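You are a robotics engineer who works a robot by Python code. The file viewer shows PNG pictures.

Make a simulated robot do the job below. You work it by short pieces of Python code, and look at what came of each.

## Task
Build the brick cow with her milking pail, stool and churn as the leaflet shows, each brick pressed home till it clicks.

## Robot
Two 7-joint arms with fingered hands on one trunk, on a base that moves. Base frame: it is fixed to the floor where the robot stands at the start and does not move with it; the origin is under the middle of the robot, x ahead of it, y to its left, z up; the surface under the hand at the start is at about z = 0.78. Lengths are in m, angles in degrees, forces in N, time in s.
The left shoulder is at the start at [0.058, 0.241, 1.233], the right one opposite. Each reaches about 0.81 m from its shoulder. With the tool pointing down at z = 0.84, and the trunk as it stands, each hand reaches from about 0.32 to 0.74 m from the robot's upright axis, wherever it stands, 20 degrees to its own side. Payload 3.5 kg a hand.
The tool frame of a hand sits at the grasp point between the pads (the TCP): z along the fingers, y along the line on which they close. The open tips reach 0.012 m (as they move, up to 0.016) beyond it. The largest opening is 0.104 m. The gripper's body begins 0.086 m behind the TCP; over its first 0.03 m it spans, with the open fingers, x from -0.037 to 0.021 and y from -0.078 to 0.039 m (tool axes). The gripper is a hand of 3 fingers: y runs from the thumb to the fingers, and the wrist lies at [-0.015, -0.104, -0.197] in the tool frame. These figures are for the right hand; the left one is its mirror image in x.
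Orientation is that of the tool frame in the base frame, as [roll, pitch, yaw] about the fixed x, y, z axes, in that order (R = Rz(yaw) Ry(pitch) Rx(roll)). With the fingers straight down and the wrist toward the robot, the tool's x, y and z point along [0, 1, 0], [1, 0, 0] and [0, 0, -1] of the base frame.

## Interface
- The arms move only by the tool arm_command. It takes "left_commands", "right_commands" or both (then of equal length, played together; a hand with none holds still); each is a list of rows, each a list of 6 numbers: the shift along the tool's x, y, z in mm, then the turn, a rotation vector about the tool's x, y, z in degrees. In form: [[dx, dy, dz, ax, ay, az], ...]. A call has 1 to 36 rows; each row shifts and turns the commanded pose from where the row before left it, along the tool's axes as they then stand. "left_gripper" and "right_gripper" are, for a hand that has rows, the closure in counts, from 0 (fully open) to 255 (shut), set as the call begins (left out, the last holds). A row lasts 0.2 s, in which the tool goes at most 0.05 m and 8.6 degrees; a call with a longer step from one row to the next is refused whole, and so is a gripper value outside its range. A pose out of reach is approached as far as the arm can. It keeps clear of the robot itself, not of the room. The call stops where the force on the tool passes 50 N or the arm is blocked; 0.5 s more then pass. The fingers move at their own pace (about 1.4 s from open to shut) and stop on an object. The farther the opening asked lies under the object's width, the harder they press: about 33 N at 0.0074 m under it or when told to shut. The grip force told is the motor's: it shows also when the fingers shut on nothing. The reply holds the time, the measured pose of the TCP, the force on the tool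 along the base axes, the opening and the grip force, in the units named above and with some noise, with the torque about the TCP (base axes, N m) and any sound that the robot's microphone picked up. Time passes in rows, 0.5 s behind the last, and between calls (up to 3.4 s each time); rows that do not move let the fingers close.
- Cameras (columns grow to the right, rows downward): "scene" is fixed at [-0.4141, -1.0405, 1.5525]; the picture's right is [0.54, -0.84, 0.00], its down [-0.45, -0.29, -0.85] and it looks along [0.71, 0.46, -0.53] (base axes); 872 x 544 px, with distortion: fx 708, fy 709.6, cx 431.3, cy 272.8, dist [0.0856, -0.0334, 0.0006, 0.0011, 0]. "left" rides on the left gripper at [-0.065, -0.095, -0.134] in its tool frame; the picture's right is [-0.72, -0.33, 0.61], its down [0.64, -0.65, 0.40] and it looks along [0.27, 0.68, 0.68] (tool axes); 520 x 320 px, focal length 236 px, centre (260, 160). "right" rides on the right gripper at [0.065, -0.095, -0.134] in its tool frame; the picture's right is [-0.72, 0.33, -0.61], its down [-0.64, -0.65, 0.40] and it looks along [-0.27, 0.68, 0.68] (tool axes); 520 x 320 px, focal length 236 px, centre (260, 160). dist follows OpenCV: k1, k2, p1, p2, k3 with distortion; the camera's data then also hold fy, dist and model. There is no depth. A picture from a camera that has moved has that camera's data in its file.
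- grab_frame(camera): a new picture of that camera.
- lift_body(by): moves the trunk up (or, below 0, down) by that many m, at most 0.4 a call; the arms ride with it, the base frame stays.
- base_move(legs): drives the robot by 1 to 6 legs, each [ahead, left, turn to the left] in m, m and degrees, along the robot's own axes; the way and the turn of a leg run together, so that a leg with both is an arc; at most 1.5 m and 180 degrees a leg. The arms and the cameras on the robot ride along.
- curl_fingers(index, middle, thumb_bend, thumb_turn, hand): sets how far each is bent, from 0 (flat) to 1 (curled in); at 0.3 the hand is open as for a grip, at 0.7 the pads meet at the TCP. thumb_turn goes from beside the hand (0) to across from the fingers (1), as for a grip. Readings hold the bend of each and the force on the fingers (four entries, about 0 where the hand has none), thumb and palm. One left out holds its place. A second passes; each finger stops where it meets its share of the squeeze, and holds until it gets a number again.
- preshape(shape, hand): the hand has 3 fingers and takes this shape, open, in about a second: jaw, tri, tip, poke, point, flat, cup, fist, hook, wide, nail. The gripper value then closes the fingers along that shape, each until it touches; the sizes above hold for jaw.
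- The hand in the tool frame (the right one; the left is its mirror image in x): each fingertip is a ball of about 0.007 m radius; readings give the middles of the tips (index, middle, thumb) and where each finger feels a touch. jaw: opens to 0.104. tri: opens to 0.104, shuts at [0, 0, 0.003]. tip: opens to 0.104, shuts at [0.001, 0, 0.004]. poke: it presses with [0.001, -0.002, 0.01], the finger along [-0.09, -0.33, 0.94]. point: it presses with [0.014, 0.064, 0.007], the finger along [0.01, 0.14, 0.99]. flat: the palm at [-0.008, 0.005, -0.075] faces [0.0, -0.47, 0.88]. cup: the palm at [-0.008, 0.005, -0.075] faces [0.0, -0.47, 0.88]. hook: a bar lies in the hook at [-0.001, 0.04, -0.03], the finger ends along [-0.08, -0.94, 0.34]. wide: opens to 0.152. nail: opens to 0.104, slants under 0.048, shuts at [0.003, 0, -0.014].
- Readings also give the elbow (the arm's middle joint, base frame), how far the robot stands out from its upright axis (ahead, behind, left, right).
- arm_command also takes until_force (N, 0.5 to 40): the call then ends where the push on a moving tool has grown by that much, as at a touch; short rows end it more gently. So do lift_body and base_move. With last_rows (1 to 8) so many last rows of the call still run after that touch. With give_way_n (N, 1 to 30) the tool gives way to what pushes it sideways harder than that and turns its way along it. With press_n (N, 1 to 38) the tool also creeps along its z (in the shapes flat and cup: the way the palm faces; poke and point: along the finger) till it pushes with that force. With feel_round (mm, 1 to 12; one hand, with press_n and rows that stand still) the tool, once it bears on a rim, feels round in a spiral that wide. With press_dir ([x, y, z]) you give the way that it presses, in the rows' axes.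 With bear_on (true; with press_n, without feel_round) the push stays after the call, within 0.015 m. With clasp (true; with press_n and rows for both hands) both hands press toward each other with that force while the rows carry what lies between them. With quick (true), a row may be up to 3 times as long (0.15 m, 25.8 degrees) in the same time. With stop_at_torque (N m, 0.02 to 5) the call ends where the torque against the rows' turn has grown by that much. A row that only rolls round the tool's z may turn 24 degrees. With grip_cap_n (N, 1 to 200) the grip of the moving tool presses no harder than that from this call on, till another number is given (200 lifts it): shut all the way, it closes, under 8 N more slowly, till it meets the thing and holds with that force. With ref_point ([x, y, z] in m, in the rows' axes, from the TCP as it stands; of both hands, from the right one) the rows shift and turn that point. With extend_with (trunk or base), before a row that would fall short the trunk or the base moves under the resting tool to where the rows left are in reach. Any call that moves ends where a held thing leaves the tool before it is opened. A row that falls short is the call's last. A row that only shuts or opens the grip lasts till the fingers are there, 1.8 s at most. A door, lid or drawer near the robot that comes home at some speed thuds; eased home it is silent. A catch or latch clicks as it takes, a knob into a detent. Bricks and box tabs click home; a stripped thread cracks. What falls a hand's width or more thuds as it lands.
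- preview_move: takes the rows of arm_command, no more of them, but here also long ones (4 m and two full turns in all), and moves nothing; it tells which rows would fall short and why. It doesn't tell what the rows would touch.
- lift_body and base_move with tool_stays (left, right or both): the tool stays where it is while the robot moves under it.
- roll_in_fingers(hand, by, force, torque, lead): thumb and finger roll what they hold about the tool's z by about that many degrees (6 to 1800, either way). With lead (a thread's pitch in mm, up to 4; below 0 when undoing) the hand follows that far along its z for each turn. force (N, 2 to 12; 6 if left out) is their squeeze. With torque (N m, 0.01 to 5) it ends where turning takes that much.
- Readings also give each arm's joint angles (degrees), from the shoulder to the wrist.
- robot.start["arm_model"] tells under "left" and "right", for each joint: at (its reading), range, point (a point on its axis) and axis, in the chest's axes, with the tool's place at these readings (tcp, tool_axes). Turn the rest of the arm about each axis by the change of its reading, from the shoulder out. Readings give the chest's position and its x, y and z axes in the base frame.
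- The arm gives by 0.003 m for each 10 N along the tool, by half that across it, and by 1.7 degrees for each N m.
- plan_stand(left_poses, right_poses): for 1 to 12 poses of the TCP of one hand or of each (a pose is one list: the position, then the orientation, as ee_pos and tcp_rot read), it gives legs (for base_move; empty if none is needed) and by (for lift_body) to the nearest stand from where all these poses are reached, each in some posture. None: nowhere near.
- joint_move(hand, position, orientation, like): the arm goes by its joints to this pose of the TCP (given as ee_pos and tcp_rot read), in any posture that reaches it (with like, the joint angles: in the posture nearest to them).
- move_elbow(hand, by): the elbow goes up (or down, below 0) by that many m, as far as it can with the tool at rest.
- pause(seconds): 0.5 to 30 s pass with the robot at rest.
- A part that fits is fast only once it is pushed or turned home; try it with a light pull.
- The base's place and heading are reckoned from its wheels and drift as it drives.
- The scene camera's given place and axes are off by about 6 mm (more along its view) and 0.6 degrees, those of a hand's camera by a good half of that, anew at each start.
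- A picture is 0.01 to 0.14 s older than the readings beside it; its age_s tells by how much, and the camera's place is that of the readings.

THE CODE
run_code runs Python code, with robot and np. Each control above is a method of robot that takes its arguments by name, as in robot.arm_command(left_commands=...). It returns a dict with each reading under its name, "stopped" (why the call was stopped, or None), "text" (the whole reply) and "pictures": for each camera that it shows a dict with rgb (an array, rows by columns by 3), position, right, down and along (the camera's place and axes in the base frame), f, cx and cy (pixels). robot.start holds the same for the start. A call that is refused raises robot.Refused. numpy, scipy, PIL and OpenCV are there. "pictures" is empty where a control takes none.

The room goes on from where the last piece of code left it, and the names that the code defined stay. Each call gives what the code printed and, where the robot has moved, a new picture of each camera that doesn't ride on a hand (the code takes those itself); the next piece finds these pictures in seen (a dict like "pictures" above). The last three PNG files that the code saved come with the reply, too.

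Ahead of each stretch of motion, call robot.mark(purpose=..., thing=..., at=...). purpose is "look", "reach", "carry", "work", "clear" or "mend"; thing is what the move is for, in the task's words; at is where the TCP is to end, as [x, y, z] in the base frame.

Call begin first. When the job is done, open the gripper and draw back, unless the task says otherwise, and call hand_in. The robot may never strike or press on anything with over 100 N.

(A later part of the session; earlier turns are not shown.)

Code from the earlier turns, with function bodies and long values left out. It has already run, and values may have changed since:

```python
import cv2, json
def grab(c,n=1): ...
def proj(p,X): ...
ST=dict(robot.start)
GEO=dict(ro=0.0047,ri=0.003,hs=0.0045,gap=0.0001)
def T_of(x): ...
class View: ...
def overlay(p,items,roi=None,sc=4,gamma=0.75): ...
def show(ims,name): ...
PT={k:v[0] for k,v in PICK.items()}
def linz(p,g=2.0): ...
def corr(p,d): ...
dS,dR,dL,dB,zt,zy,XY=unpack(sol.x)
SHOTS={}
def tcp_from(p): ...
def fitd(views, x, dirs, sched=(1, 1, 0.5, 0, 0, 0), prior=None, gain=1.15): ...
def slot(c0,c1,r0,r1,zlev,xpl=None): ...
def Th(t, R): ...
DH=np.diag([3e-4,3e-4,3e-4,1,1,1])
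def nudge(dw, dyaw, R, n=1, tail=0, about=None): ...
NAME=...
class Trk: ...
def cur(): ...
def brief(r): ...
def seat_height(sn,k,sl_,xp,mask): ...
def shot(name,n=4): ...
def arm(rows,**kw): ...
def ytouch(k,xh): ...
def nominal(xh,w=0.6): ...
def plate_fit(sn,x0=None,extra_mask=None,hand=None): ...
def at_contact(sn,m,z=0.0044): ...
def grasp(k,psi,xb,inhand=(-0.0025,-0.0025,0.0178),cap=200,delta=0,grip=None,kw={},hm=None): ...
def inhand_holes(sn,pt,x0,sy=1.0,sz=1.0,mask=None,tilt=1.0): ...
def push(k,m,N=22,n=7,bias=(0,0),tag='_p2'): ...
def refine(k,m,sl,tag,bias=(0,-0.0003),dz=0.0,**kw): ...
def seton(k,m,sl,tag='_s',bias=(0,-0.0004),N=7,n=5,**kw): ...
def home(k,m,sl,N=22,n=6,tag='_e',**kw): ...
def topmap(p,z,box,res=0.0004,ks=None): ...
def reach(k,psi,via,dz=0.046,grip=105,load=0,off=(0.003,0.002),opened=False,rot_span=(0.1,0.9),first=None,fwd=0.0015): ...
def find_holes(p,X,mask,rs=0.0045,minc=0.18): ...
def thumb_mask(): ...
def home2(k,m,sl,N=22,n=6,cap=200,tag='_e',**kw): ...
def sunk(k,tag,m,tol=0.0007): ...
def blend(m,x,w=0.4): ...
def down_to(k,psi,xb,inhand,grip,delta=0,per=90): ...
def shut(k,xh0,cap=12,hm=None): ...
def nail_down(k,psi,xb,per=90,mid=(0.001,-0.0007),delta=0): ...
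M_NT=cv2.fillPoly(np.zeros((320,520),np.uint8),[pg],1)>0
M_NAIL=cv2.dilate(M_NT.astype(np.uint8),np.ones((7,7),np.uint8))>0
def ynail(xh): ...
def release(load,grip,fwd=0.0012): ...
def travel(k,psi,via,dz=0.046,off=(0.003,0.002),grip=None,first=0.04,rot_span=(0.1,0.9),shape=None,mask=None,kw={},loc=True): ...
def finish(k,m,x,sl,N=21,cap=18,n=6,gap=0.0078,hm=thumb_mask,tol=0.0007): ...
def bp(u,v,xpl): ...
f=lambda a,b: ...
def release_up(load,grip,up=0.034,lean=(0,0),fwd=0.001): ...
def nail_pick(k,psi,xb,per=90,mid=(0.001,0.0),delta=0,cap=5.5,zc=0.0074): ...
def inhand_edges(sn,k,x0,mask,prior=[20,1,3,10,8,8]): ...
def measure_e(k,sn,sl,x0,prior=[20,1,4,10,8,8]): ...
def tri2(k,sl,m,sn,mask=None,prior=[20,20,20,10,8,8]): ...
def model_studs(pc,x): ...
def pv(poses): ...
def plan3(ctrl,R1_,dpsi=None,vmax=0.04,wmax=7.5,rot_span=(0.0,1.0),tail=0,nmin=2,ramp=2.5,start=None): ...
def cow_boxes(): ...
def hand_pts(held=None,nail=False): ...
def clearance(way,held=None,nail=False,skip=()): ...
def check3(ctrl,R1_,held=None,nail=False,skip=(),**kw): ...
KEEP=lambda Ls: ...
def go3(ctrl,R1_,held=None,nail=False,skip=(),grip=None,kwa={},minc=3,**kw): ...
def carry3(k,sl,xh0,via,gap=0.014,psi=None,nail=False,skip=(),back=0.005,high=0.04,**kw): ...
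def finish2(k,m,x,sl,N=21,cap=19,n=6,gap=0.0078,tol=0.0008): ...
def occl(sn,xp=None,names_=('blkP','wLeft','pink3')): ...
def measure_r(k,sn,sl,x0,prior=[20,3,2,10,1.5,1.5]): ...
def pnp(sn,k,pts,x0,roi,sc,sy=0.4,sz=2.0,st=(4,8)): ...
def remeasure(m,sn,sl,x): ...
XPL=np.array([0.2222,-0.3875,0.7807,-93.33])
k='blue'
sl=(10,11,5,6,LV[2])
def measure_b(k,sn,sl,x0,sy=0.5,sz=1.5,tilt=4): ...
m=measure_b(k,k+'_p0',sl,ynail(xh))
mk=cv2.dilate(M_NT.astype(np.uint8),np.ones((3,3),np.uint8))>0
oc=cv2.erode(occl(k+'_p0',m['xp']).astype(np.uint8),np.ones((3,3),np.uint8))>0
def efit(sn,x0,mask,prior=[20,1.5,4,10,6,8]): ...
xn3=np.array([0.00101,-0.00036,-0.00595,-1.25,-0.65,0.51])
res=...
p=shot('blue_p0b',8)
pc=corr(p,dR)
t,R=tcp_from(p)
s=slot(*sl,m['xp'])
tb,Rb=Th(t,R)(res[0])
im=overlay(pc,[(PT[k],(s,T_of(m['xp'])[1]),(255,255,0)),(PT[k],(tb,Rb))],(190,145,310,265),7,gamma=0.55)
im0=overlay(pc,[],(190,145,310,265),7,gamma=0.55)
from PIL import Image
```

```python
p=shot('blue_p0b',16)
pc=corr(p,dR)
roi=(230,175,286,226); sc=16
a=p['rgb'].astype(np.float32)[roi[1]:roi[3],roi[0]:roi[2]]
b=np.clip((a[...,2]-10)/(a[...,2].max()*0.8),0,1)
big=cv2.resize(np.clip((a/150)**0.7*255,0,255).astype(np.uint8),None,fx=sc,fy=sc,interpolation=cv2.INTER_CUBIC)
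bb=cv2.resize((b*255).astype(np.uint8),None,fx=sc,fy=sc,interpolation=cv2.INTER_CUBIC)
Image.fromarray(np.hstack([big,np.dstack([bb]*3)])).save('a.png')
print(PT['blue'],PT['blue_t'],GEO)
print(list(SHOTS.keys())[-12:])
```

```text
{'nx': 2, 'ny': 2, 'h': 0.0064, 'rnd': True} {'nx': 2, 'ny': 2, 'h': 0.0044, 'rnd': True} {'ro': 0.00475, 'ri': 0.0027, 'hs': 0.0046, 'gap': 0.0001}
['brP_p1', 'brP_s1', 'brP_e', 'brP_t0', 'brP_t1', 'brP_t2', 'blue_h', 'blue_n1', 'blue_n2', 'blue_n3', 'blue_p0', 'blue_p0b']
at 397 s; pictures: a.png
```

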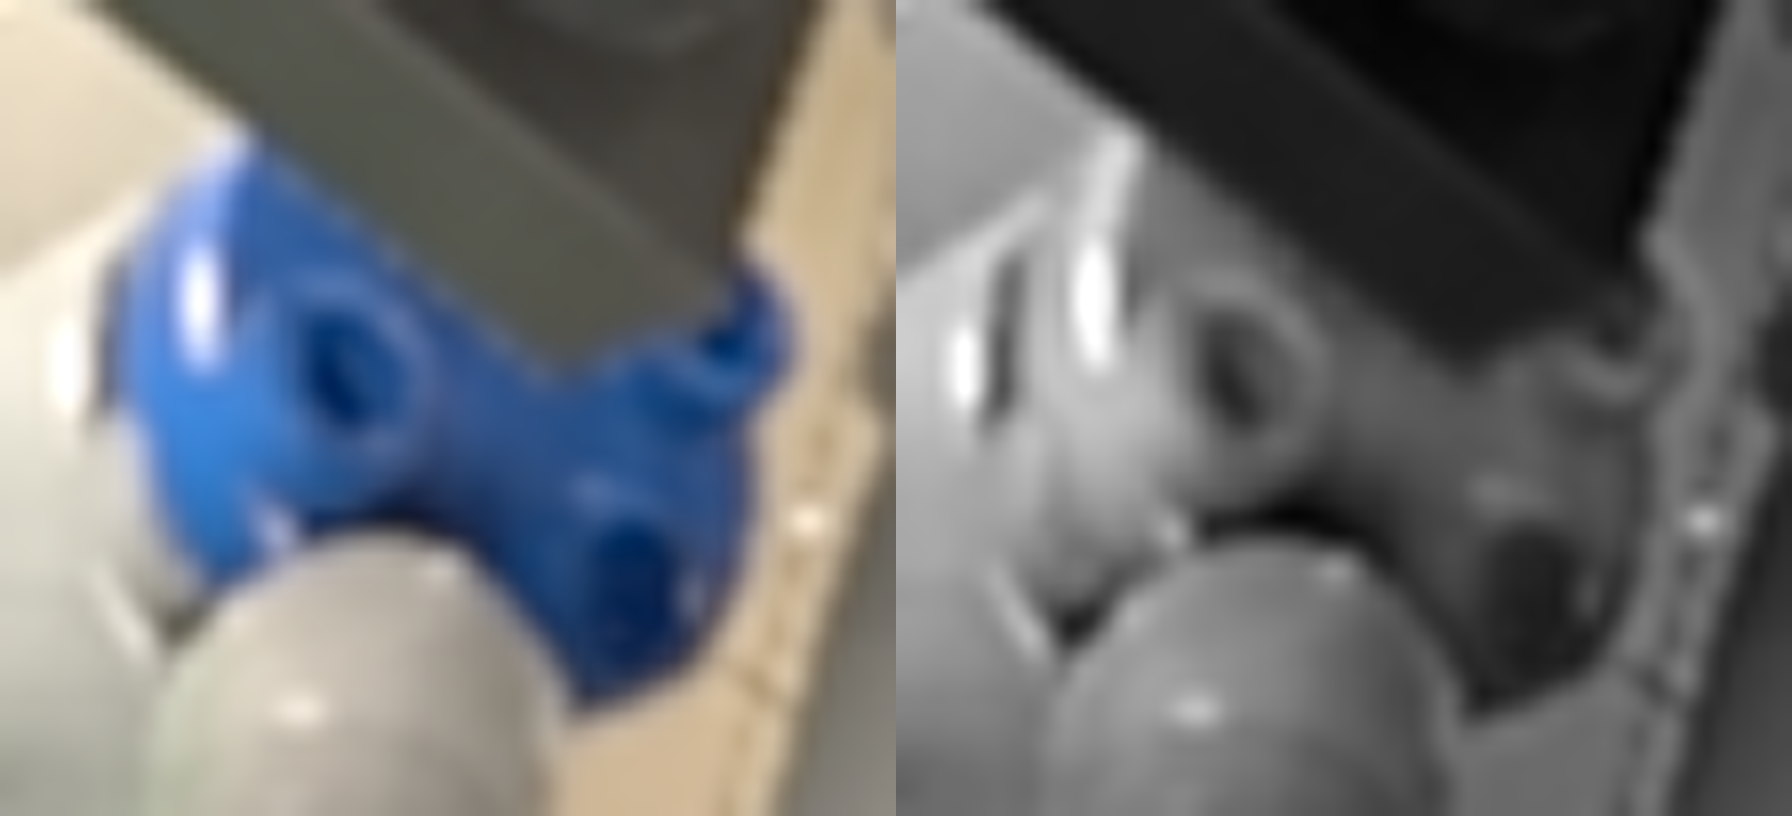

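```python
print(pnp.y)
for yy in (0.0,-0.0008):
    pnp.y=yy
    for B in [(725,318),(720,305),(728,330)]:
        x=pnp('blue_p0b','blue',[(348,365),B,(630,580)],res[0],roi,16)
        remeasure(m,'blue_p0b',sl,x)
pnp.y=0
x=pnp('blue_p0b','blue',[(348,365),(725,318),(630,580)],res[0],roi,16)
tb,Rb=Th(t,R)(x)
im=overlay(pc,[(PT[k],(tb,Rb))],roi,16,gamma=0.55)
tb2,Rb2=Th(t,R)(res[0])
im2=overlay(pc,[(PT[k],(tb2,Rb2))],roi,16,gamma=0.55)
Image.fromarray(np.hstack([im,im2])).save('a.png')
ims=[]
for sn in ['blue_n2','blue_n3']:
    ims.append(overlay(corr(SHOTS[sn],dR),[(PT[k],Th(*tcp_from(SHOTS[sn]))(x))],(220,160,296,236),12,gamma=0.55))
Image.fromarray(np.hstack(ims)).save('b.png')
```

```text
-0.0004
pnp [ 2.   0.7 -4.2  1.1  3.2 -3.9] mid in hand [ 1.2  0.  -7.7] res px [0.  0.2 0.2]
d [1.2 1.5 8.4] mid [ 1.5  1.3 11.9] yaw -2.7 normal [ 3.4 -3.6]
pnp [ 2.2  0.5 -4.5 -0.6  2.3 -2.6] mid in hand [ 1.7  0.  -8. ] res px [0.1 0.1 0.1]
d [1.9 1.4 8.7] mid [ 2.   1.3 12.2] yaw -1.1 normal [ 2.2 -2.7]
pnp [ 1.7  0.9 -3.8  2.6  4.2 -5. ] mid in hand [ 0.7  0.  -7.4] res px [0.1 0.3 0.3]
d [0.7 1.6 8.1] mid [ 1.   1.4 11.5] yaw -4.1 normal [ 4.4 -4.8]
pnp [ 2.4  0.  -5.   1.   3.7 -3.8] mid in hand [ 1.6 -0.7 -8.5] res px [0.1 0.1 0.2]
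d [1.8 2.3 9.2] mid [ 2.   2.  12.7] yaw -2.6 normal [ 3.2 -4.1]
pnp [ 2.7 -0.2 -5.3 -0.7  2.8 -2.5] mid in hand [ 2.2 -0.7 -8.9] res px [0.1 0.1 0.1]
d [2.4 2.2 9.6] mid [ 2.5  2.  13. ] yaw -1.0 normal [ 2.  -3.1]
pnp [ 2.1  0.2 -4.6  2.5  4.7 -4.9] mid in hand [ 1.2 -0.7 -8.2] res px [0.2 0.2 0.4]
d [1.3 2.4 8.9] mid [ 1.5  2.1 12.4] yaw -4.1 normal [ 4.2 -5.2]
pnp [ 2.   0.7 -4.2  1.1  3.2 -3.9] mid in hand [ 1.2  0.  -7.7] res px [0.  0.2 0.2]
at 397 s; pictures: a.png, b.png
```

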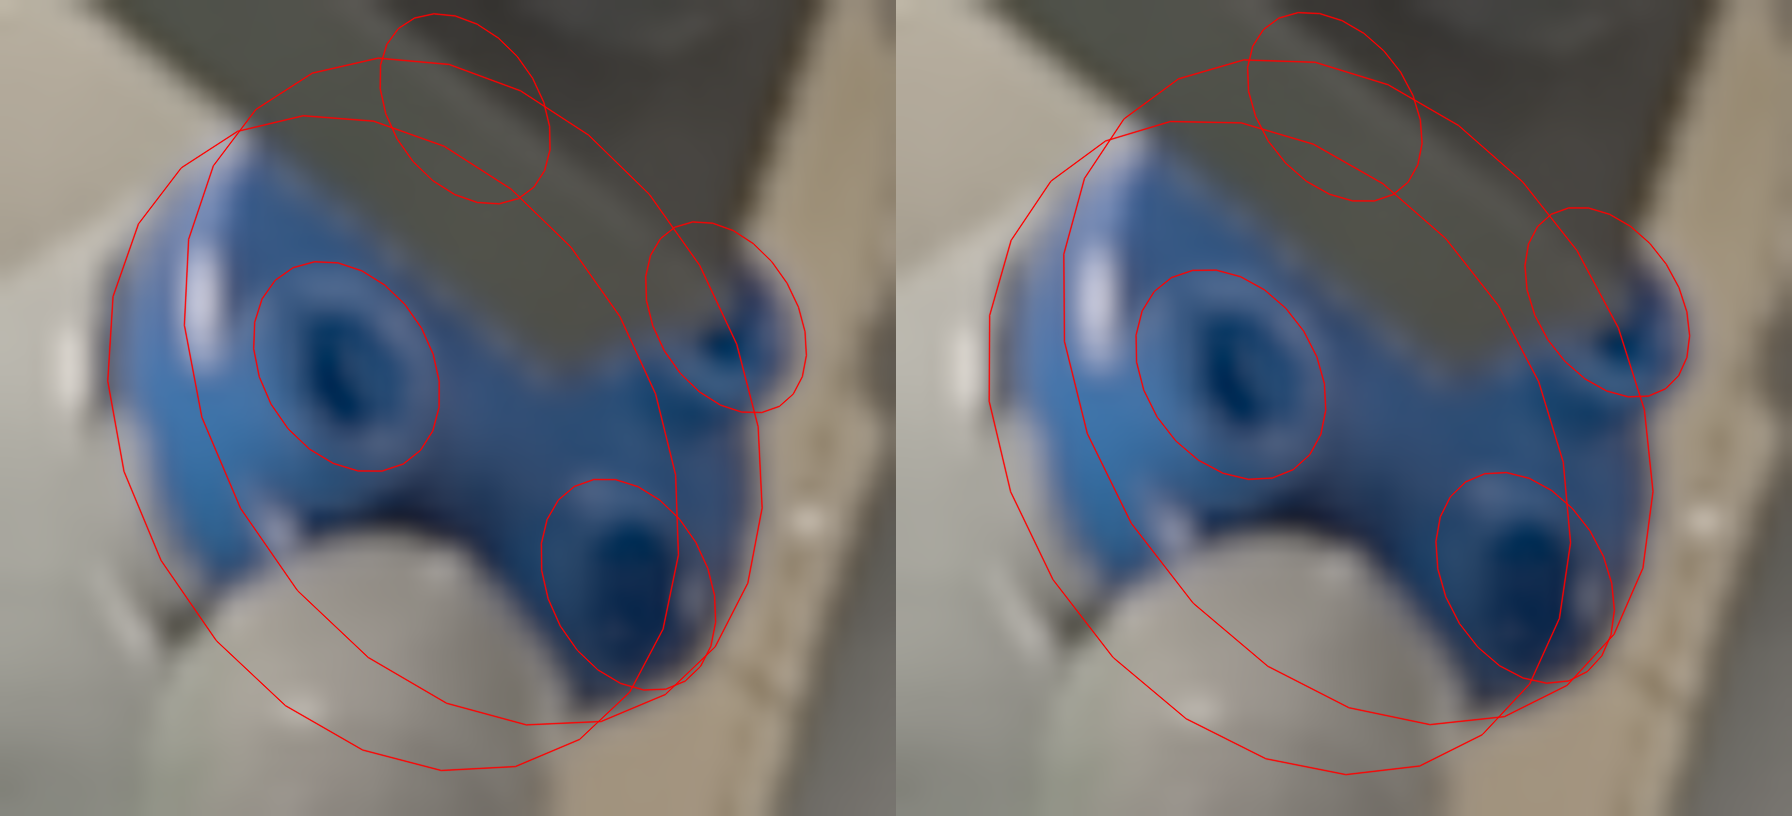

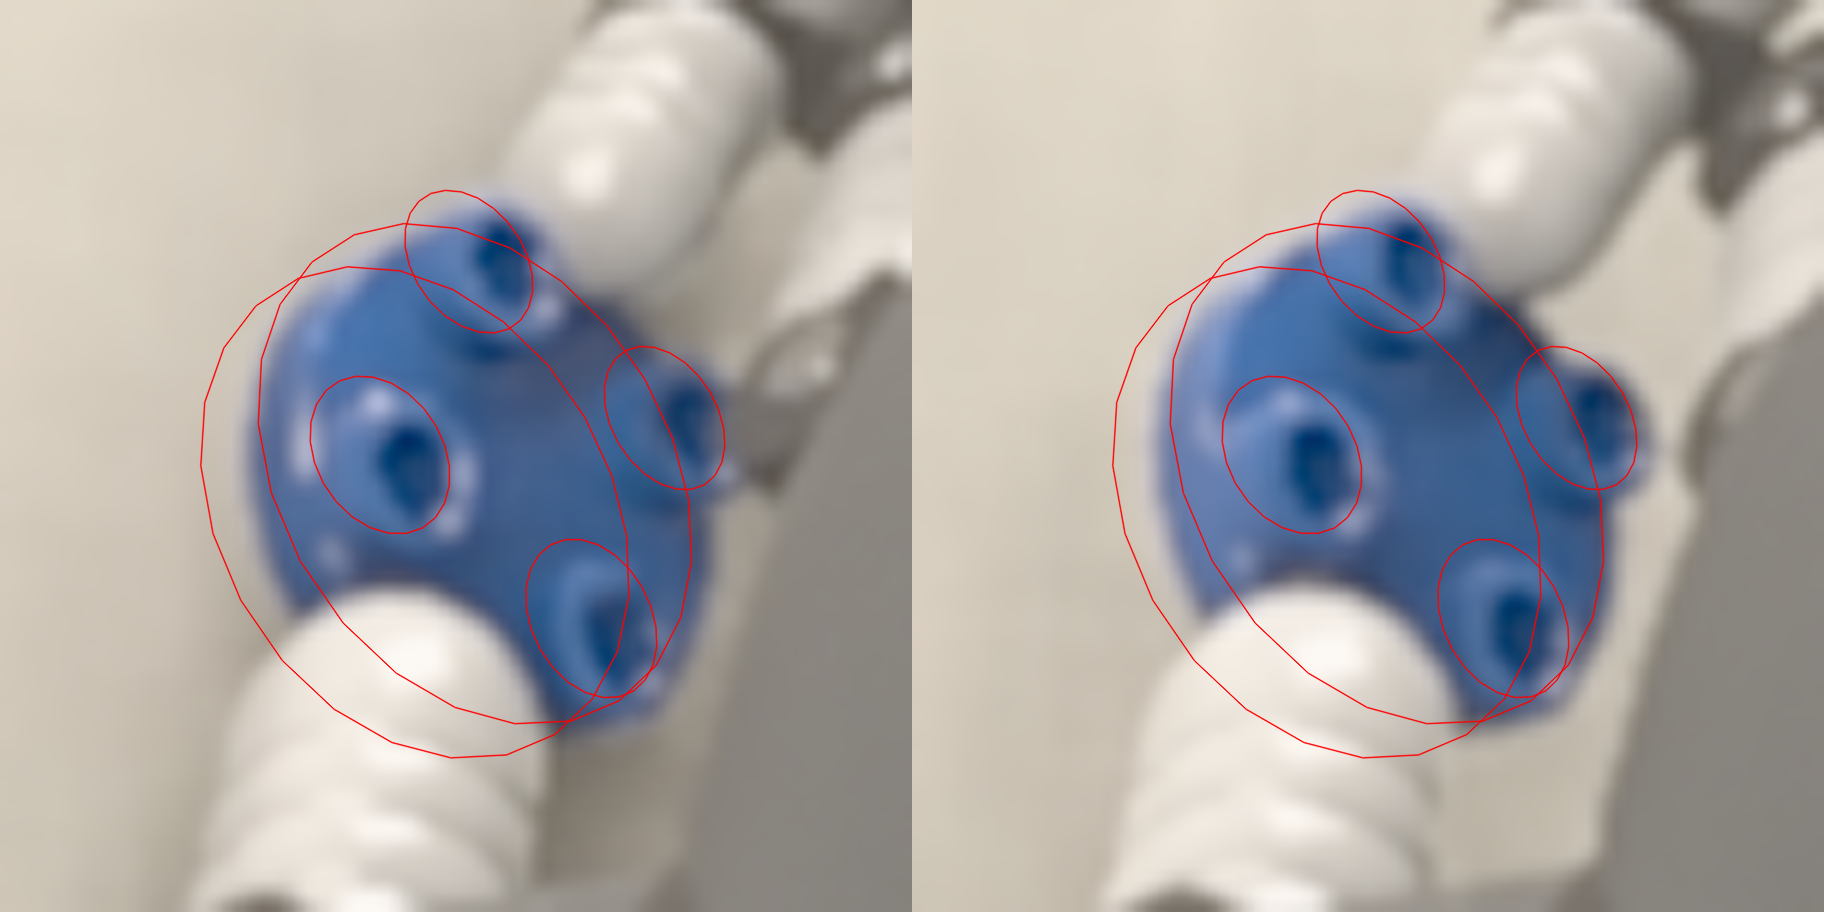

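```python
t,R=cur()
robot.mark(purpose='carry',thing=NAME['blue'],at=[float(t[0]-0.0019),float(t[1]-0.0016),0.8215])
r=arm(nudge([-0.0019,-0.0016,-0.0015],1.7,R,about=(0.002,0,-0.007),tail=1)); brief(r)
p=shot('blue_p1',12); pc=corr(p,dR); t,R=tcp_from(p)
m1=measure_b(k,'blue_p1',sl,x)
a=p['rgb'].astype(np.float32)[roi[1]:roi[3],roi[0]:roi[2]]
big=cv2.resize(np.clip((a/150)**0.7*255,0,255).astype(np.uint8),None,fx=sc,fy=sc,interpolation=cv2.INTER_CUBIC)
im=overlay(pc,[(PT[k],Th(t,R)(x))],roi,16,gamma=0.55)
Image.fromarray(np.hstack([big,im])).save('a.png')
Image.fromarray(m1['im']).save('b.png')
```

```text
t 397.9 stop: None heard: None F [0.0, 0.3, 0.3] w 0.0259 gf 5.7 q [18.8, 8.1, 95.0, 104.9, -28.2, -76.8, 21.7]
  touch [[-0.3, 16.1, -8.3], None, [0.4, -16.5, -9.4]] ff [5.0, 0.0, 0.0, 0.1, 4.7, 0.0]
blue_p1 plate [  0.2204  -0.3872   0.7803 -93.2569  -0.0367  -0.0108] n 26 (on bricks 15, res 0.23) med px 0.23 out 0
blue_p1 in hand [ 1.11  0.5  -3.08 -4.93  1.08 -2.73] n 2 res [0.06 0.11]
brick-slot mm [-0.6 -0.7  6.7] mid [-0.5 -0.7 10.2] yaw 5.1 normal [ 2.4 -1.3] slot in hand [ 1.  -0.5  3.6]
at 398 s; pictures: scene, a.png, b.png
```

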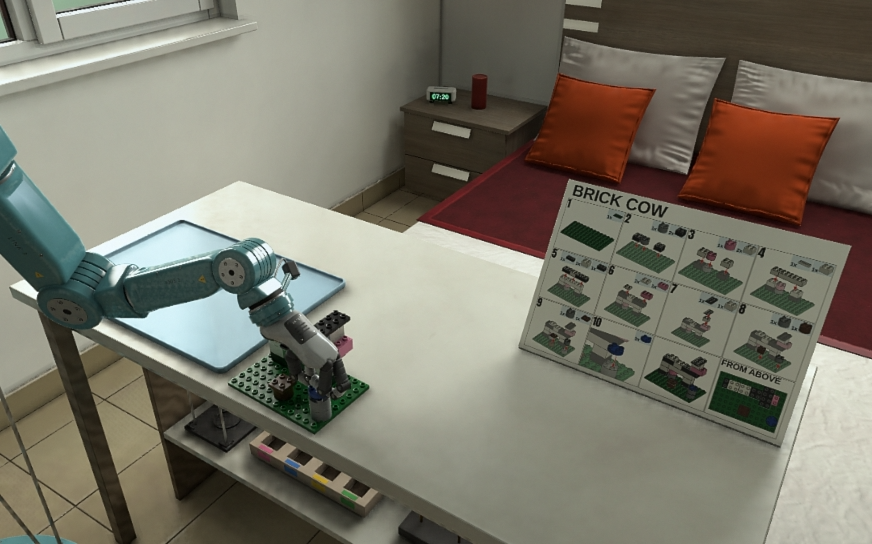

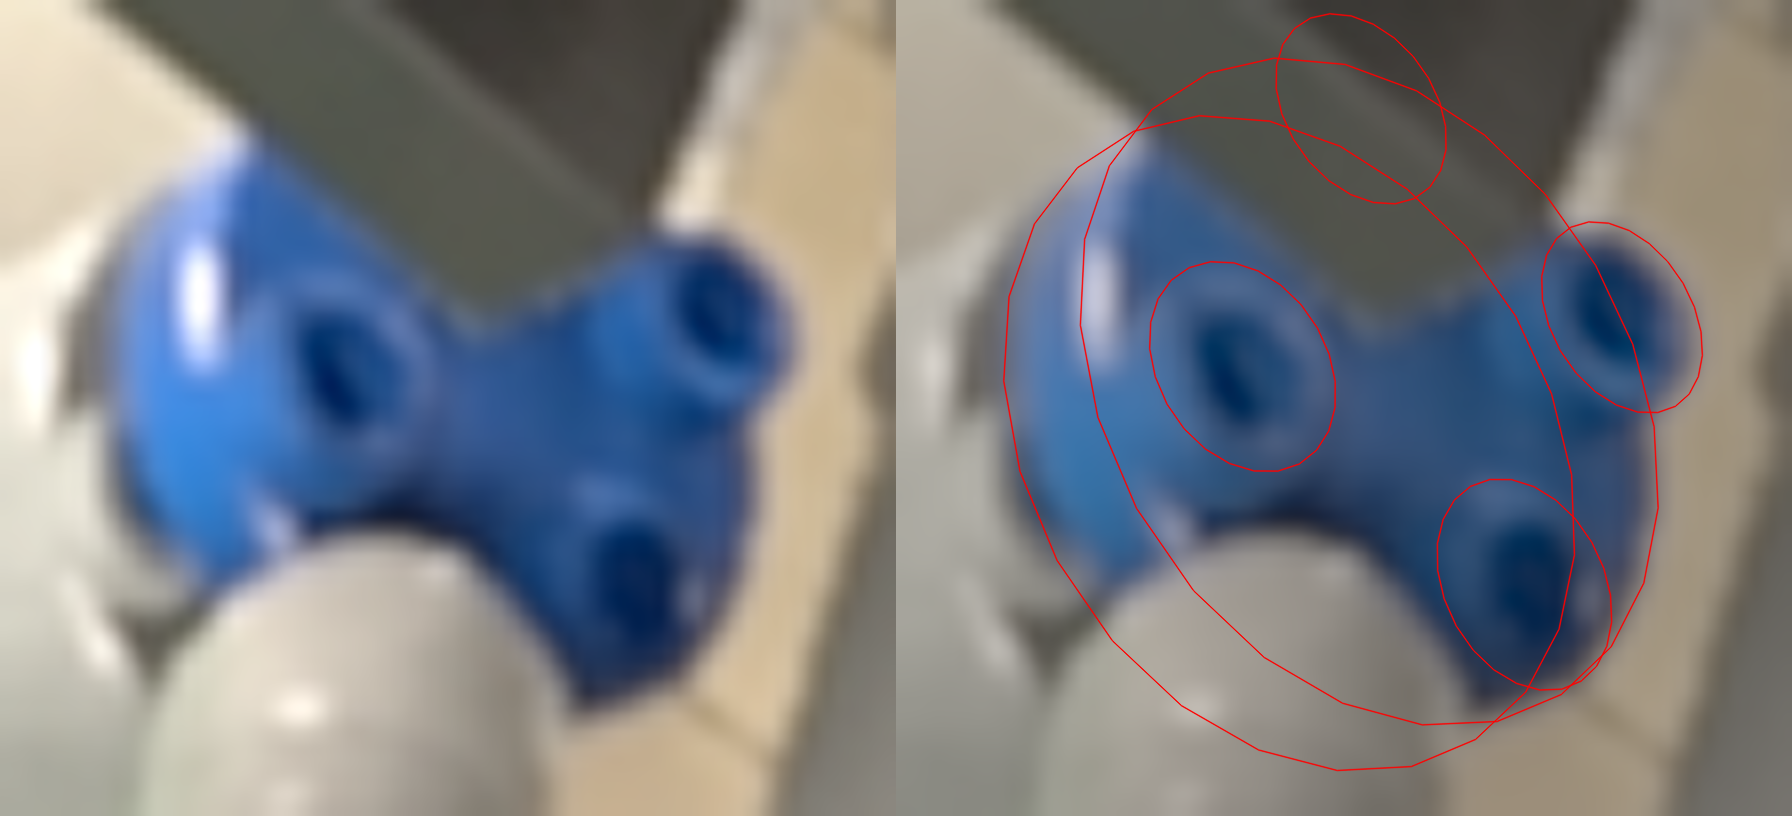

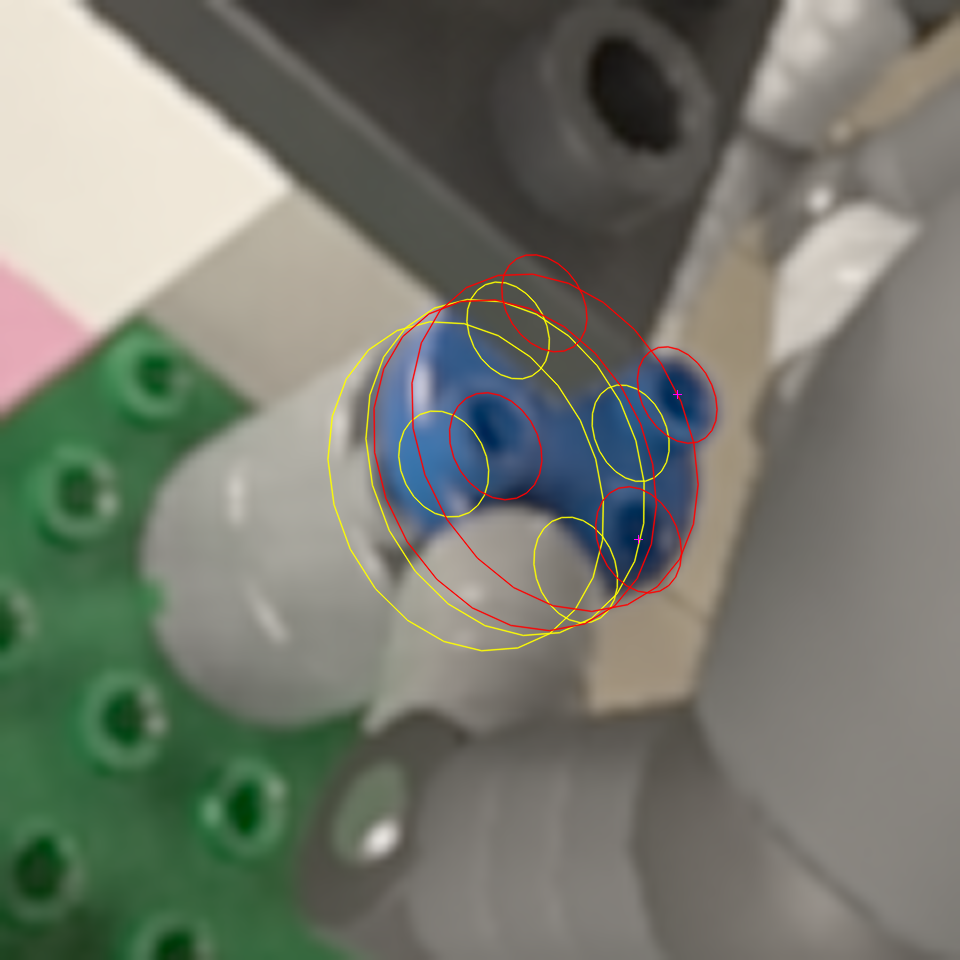

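```python
for yy in (0.0,-0.0005):
    pnp.y=yy
    for pts in [[(348,367),(720,308),(633,588)],[(348,367),(722,312),(630,582)]]:
        x1=pnp('blue_p1','blue',pts,x,roi,16)
        remeasure(m1,'blue_p1',sl,x1)
mk=M_NAIL|occl('blue_p1',m1['xp'])
for x0 in (x,res[0]):
    xe=efit('blue_p1',x0,mk); remeasure(m1,'blue_p1',sl,xe)
Sc=corr(grab('scene',8),dS)
s=slot(*sl,m1['xp'])
u=proj(Sc,s[None])[0]; print(u)
ro=(int(u[0])-30,int(u[1])-35,int(u[0])+30,int(u[1])+30)
im=overlay(Sc,[(PT[k],Th(t,R)(x1))],ro,14,gamma=0.55); im0=overlay(Sc,[],ro,14,gamma=0.55)
Image.fromarray(np.hstack([im0,im])).save('a.png')
```

```text
pnp [ 2.   0.4 -4.4 -0.6  2.2 -2.4] mid in hand [ 1.5 -0.  -7.9] res px [0.2 0.2 0.4]
d [ 0.4 -0.4  8. ] mid [ 0.5 -0.5 11.5] yaw 0.7 normal [ 2.  -2.4]
pnp [ 2.   0.5 -4.3  0.   2.6 -3. ] mid in hand [ 1.4  0.  -7.8] res px [0.  0.1 0.1]
d [ 0.2 -0.4  7.9] mid [ 0.4 -0.5 11.4] yaw 0.1 normal [ 2.6 -2.8]
pnp [ 2.3  0.  -4.9 -0.6  2.5 -2.3] mid in hand [ 1.8 -0.5 -8.5] res px [0.2 0.1 0.3]
d [0.7 0.1 8.5] mid [ 0.8 -0.1 12. ] yaw 0.8 normal [ 1.9 -2.7]
pnp [ 2.3  0.1 -4.8  0.   2.9 -2.9] mid in hand [ 1.7 -0.4 -8.4] res px [0.  0.1 0.1]
d [0.6 0.1 8.4] mid [ 0.7 -0.1 11.9] yaw 0.2 normal [ 2.5 -3.1]
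blue_p1 [ 3.2  0.4 -3.7  0.4  5.4 -8.4] mid [ 1.5 -0.7 -7.4] 0.74
d [0.1 0.5 7.5] mid [ 0.5  0.2 11. ] yaw 0.1 normal [ 7.8 -5.9]
blue_p1 [  4.3  -0.5  -4.    0.9   5.2 -11.5] mid [ 2.  -1.6 -7.8] 0.81
d [0.3 1.4 7.9] mid [ 1.   1.  11.3] yaw -0.3 normal [10.9 -5.9]
[318.6576 395.1593]
at 398 s; pictures: a.png
```

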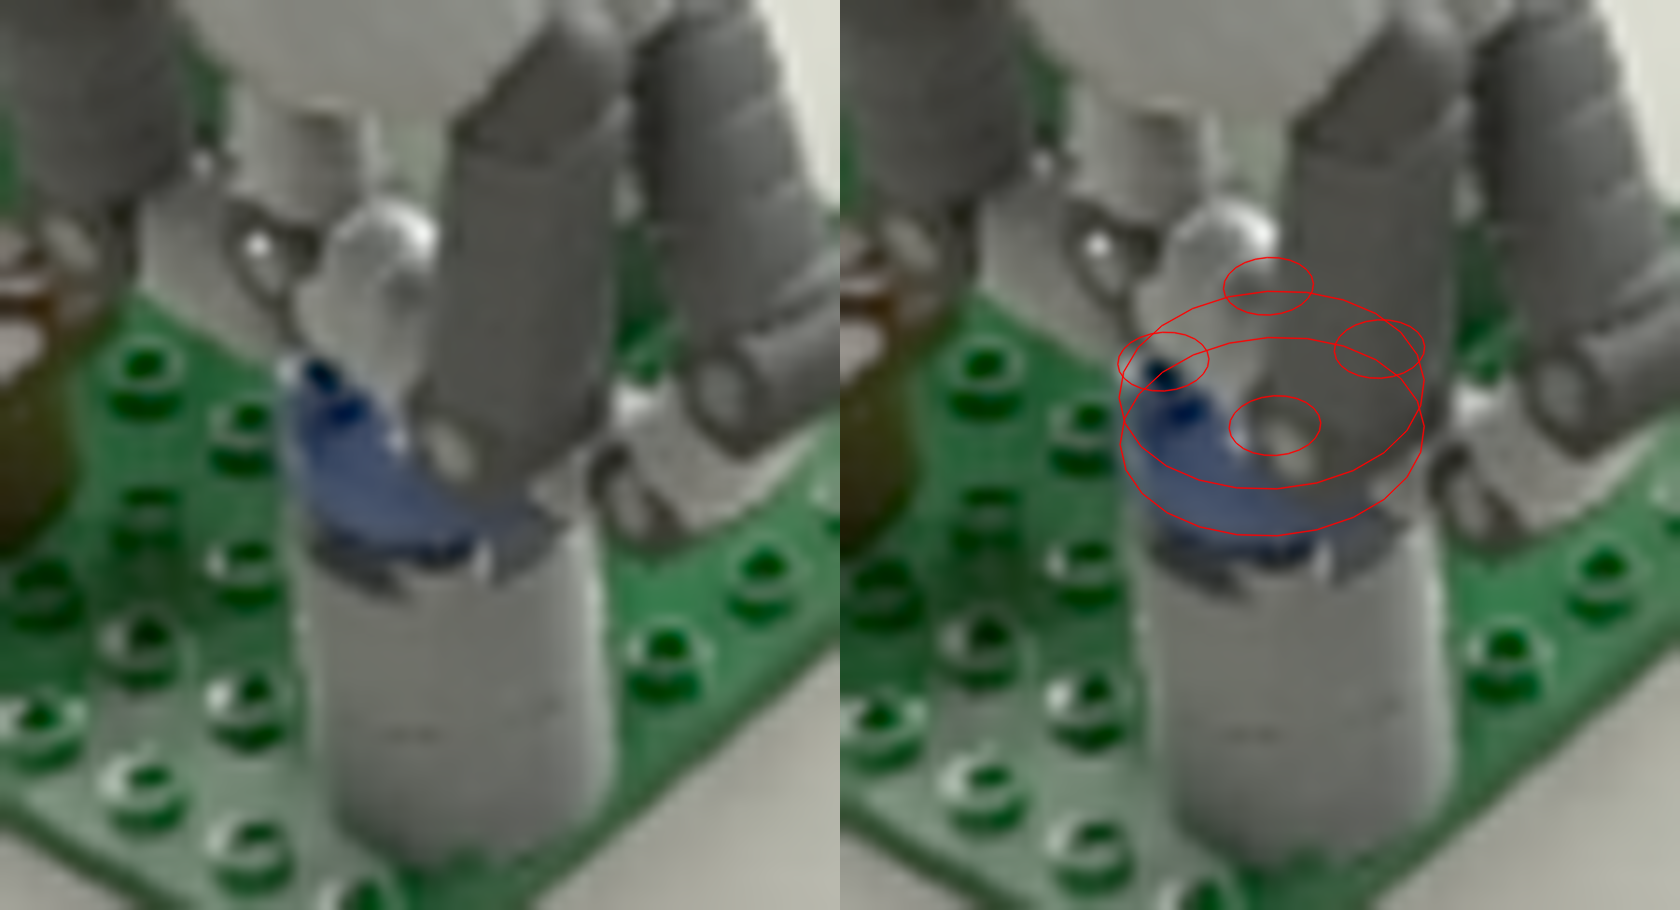

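```python
t,R=cur()
r=arm(nudge([-0.0004,0.0005,-0.002],-0.2,R,about=(0.002,0,-0.007))+[[0]*6]*6,press_n=6); brief(r)
print(cur()[0])
p=shot('blue_s1',12); pc=corr(p,dR); t,R=tcp_from(p)
m2=measure_b(k,'blue_s1',sl,x1)
a=p['rgb'].astype(np.float32)[roi[1]:roi[3],roi[0]:roi[2]]
big=cv2.resize(np.clip((a/150)**0.7*255,0,255).astype(np.uint8),None,fx=sc,fy=sc,interpolation=cv2.INTER_CUBIC)
s=slot(*sl,m2['xp'])
im=overlay(pc,[(PT[k],(s,T_of(m2['xp'])[1]),(255,255,0)),(PT[k],Th(t,R)(x1))],roi,16,gamma=0.55)
Image.fromarray(np.hstack([big,im])).save('a.png')
Sc=corr(grab('scene',8),dS)
im=overlay(Sc,[(PT[k],(s,T_of(m2['xp'])[1]),(255,255,0))],ro,14,gamma=0.55); im0=overlay(Sc,[],ro,14,gamma=0.55)
Image.fromarray(np.hstack([im0,im])).save('b.png')
```

```text
t 399.4 stop: None heard: None F [0.1, 0.3, 5.4] w 0.0262 gf 5.5 q [18.7, 7.8, 95.2, 104.2, -28.1, -75.5, 22.2]
  touch [[-1.4, 15.3, -9.2], None, [1.7, -16.6, -9.5]] ff [6.4, 0.1, 0.0, 0.0, 6.4, 0.1]
[ 0.1829 -0.4664  0.8223]
blue_s1 plate [  0.2206  -0.3872   0.7805 -93.2404   0.0012   0.0003] n 25 (on bricks 15, res 0.24) med px 0.24 out 1
blue_s1 in hand [ 0.96 -0.08 -3.62  0.32  1.43 -2.57] n 3 res [0.05 0.12 0.03]
brick-slot mm [-0.9 -0.7  2. ] mid [-0.8 -0.8  5.5] yaw -0.1 normal [ 2.1 -1.4] slot in hand [ 1.2 -1.2 -1.6]
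at 399 s; pictures: scene, a.png, b.png
```

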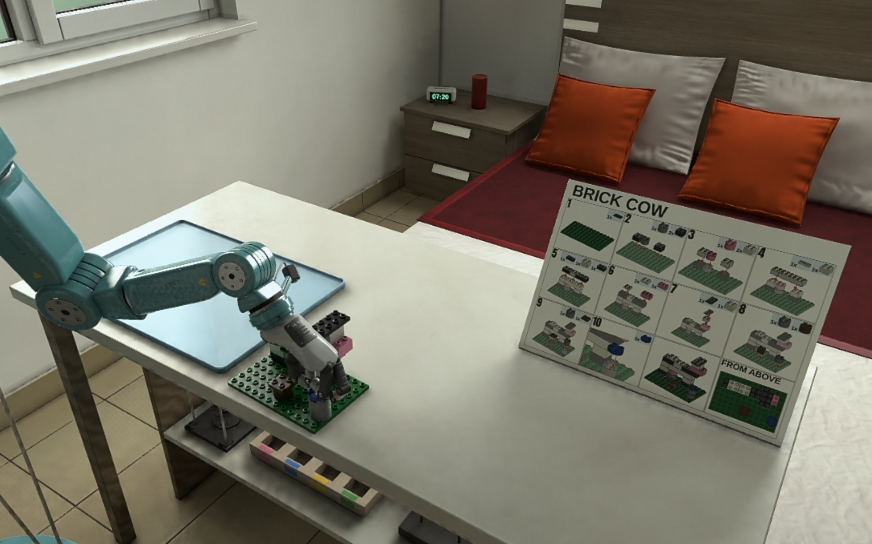

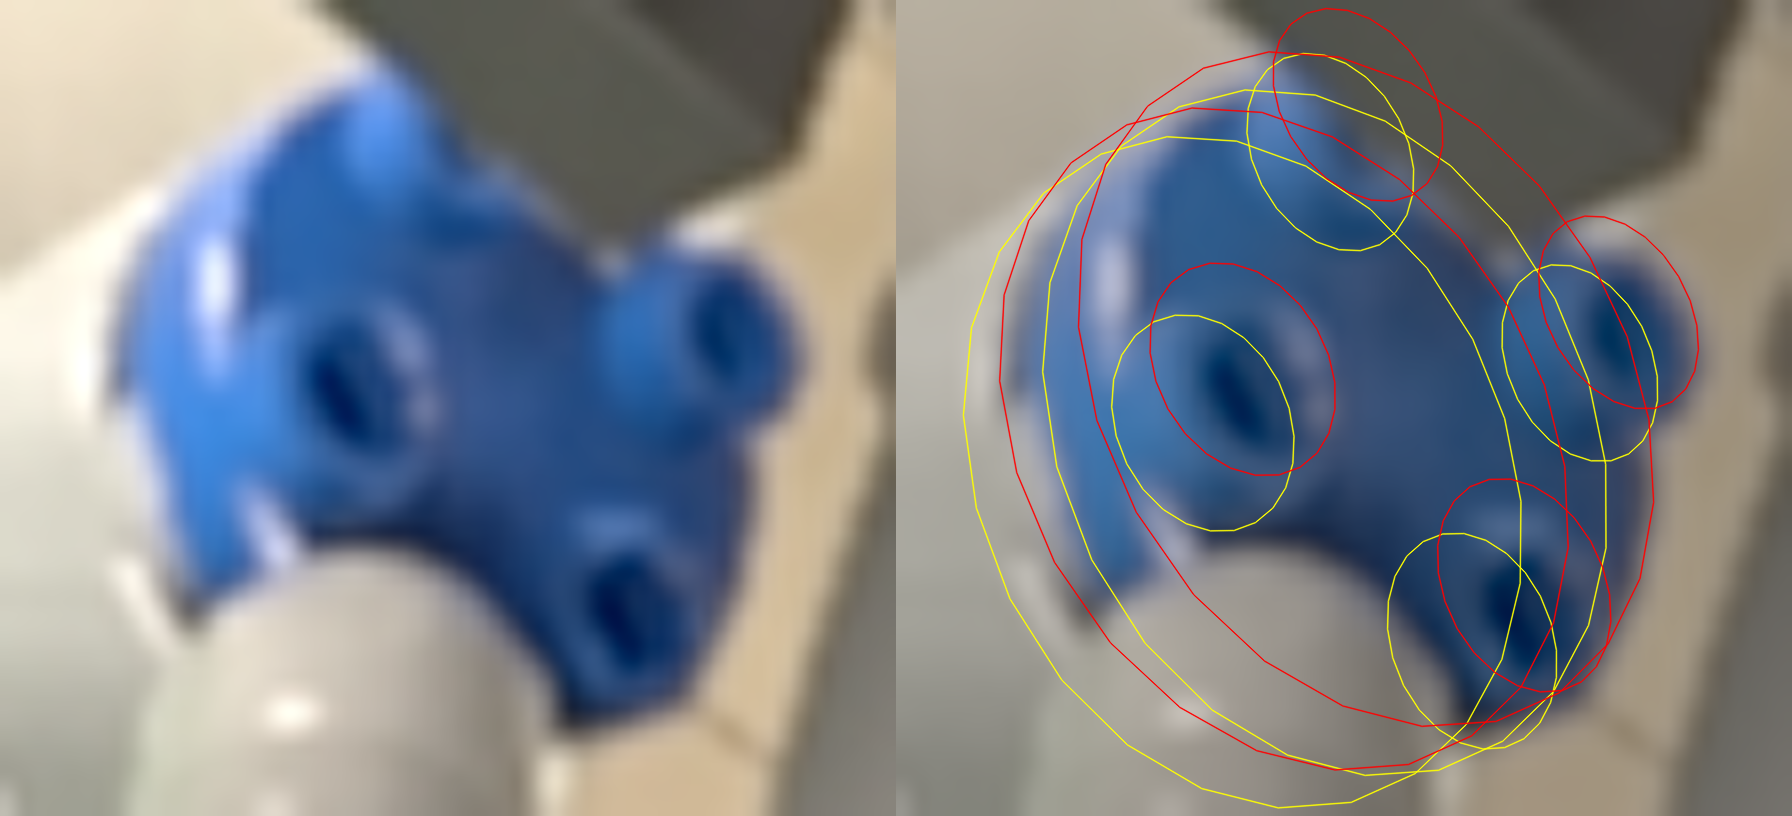

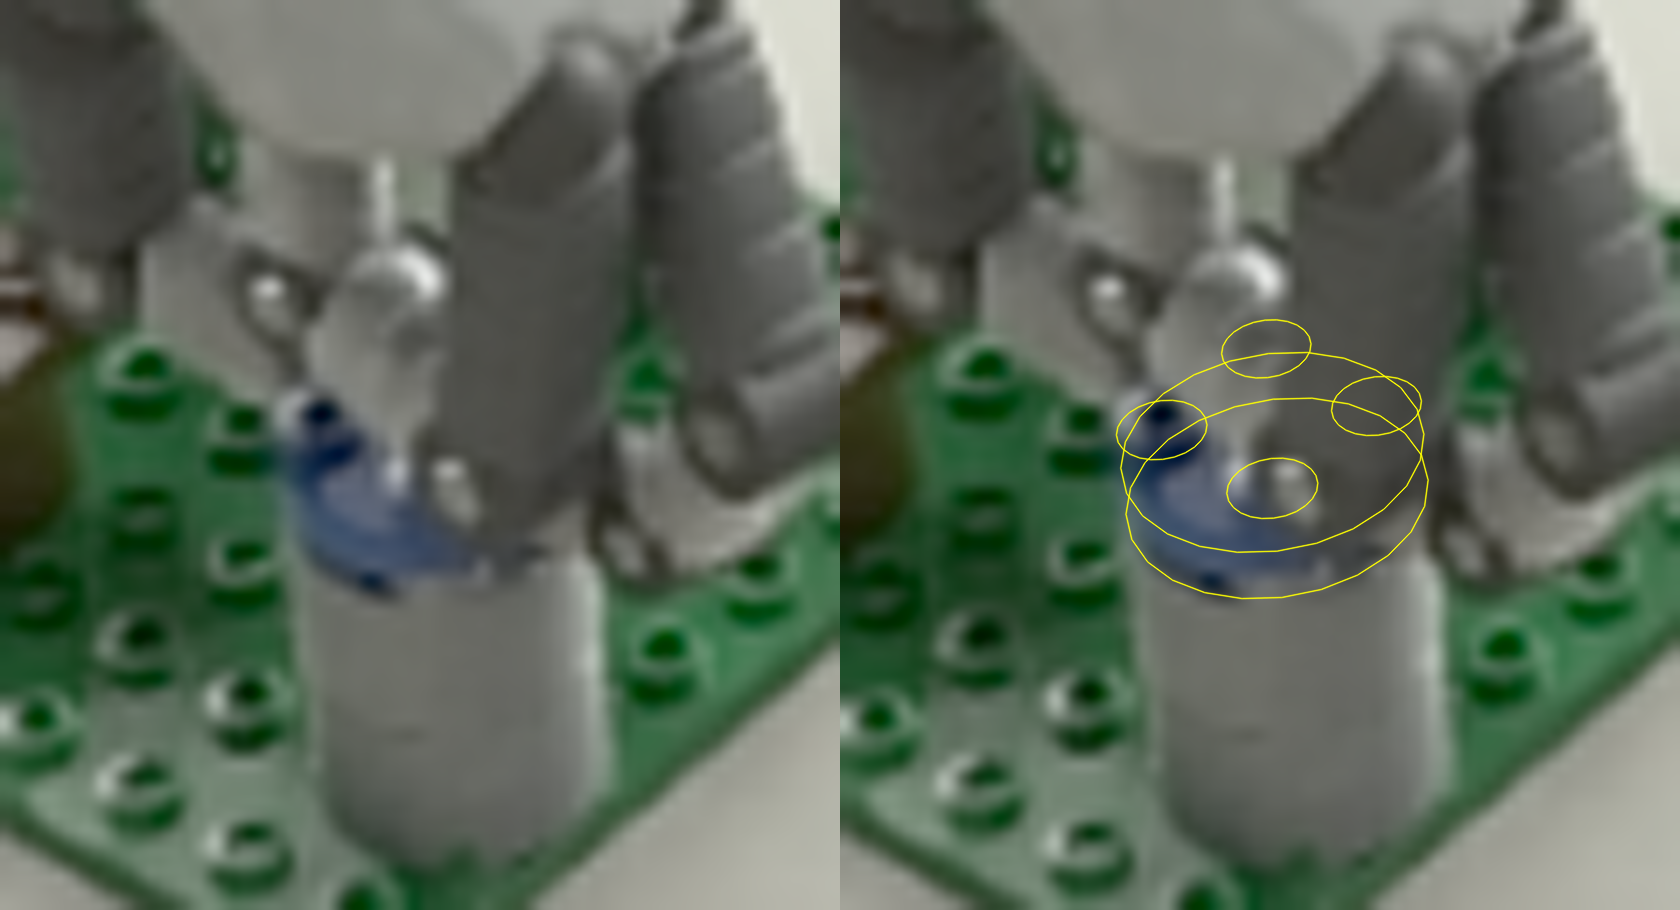

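```python
t,R=cur()
robot.mark(purpose='work',thing=NAME['blue'],at=[float(t[0]),float(t[1]),float(t[2]-0.003)])
r=arm([[0]*6]*6,press_n=20,right_gripper=255,grip_cap_n=14); brief(r)
print(cur()[0]); print(r['text'][:600])
p=shot('blue_s2',12); pc=corr(p,dR); t,R=tcp_from(p)
m3=measure_b(k,'blue_s2',sl,m2['xh'])
a=p['rgb'].astype(np.float32)[roi[1]:roi[3],roi[0]:roi[2]]
big=cv2.resize(np.clip((a/150)**0.7*255,0,255).astype(np.uint8),None,fx=sc,fy=sc,interpolation=cv2.INTER_CUBIC)
s=slot(*sl,m3['xp'])
im=overlay(pc,[(PT[k],(s,T_of(m3['xp'])[1]),(255,255,0))],roi,16,gamma=0.55)
Image.fromarray(np.hstack([big,im])).save('a.png')
Sc=corr(grab('scene',8),dS)
im=overlay(Sc,[(PT[k],(s,T_of(m3['xp'])[1]),(255,255,0))],ro,14,gamma=0.55); im0=overlay(Sc,[],ro,14,gamma=0.55)
Image.fromarray(np.hstack([im0,im])).save('b.png')
```

```text
t 400.8 stop: None heard: click F [-0.5, 6.2, 18.5] w 0.0281 gf 13.8 q [18.5, 7.5, 95.4, 102.9, -28.0, -73.9, 22.9]
  touch [[0.1, 15.4, -9.1], None, [0.2, -15.9, -8.6]] ff [16.3, 0.0, 0.1, 0.1, 27.3, 0.0]
[ 0.1827 -0.4661  0.8165]
clock: 400.8
left_ee_pos: [0.2185, 0.3583, 0.9942]
left_tcp_rot: [-176.7, 0.0, 120.1]
left_contact_force: [0.3, -0.6, -0.5]
left_mean force: [-0.24, 0.17, -0.35]
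left_wrist_torque: [0.03, -0.01, 0.02]
left_gripper_width: 0.1036
left_gripper_force: 0.0
left_shape: jaw
left_bend: [0.3, 0.3, 0.3, 0.97]
left_finger forces: [0.0, 0.0, 0.0, 0.1, 0.0, 0.0]
left_fingertips: [[-0.0055, 0.0575, 0.0028], [0.0114, 0.0591, 0.0046], [0.0, -0.0592, 0.002]]
left_joint angles: [48.9, 1.9, -45.3, 107.1, 8.5, -112.1, 47.9]
left_elbow: [-0.0593, 0.4391, 1.03]
right_ee_pos: [0.1829, -0.4665, 0.8166]
right_tcp_rot:
blue_s2 plate [  0.2204  -0.3872   0.7807 -93.2506   0.0583  -0.1449] n 23 (on bricks 14, res 0.25) med px 0.22 out 0
blue_s2 in hand [ 0.87  0.05 -6.65 -0.09 -2.7  -1.52] n 4 res [0.07 0.05 0.12 0.06]
brick-slot mm [-0.8 -1.7 -1.1] mid [-0.7 -1.5  2.4] yaw 0.2 normal [1.  3.2] slot in hand [ 1.2 -0.9 -7.7]
at 401 s; pictures: scene, a.png, b.png
```

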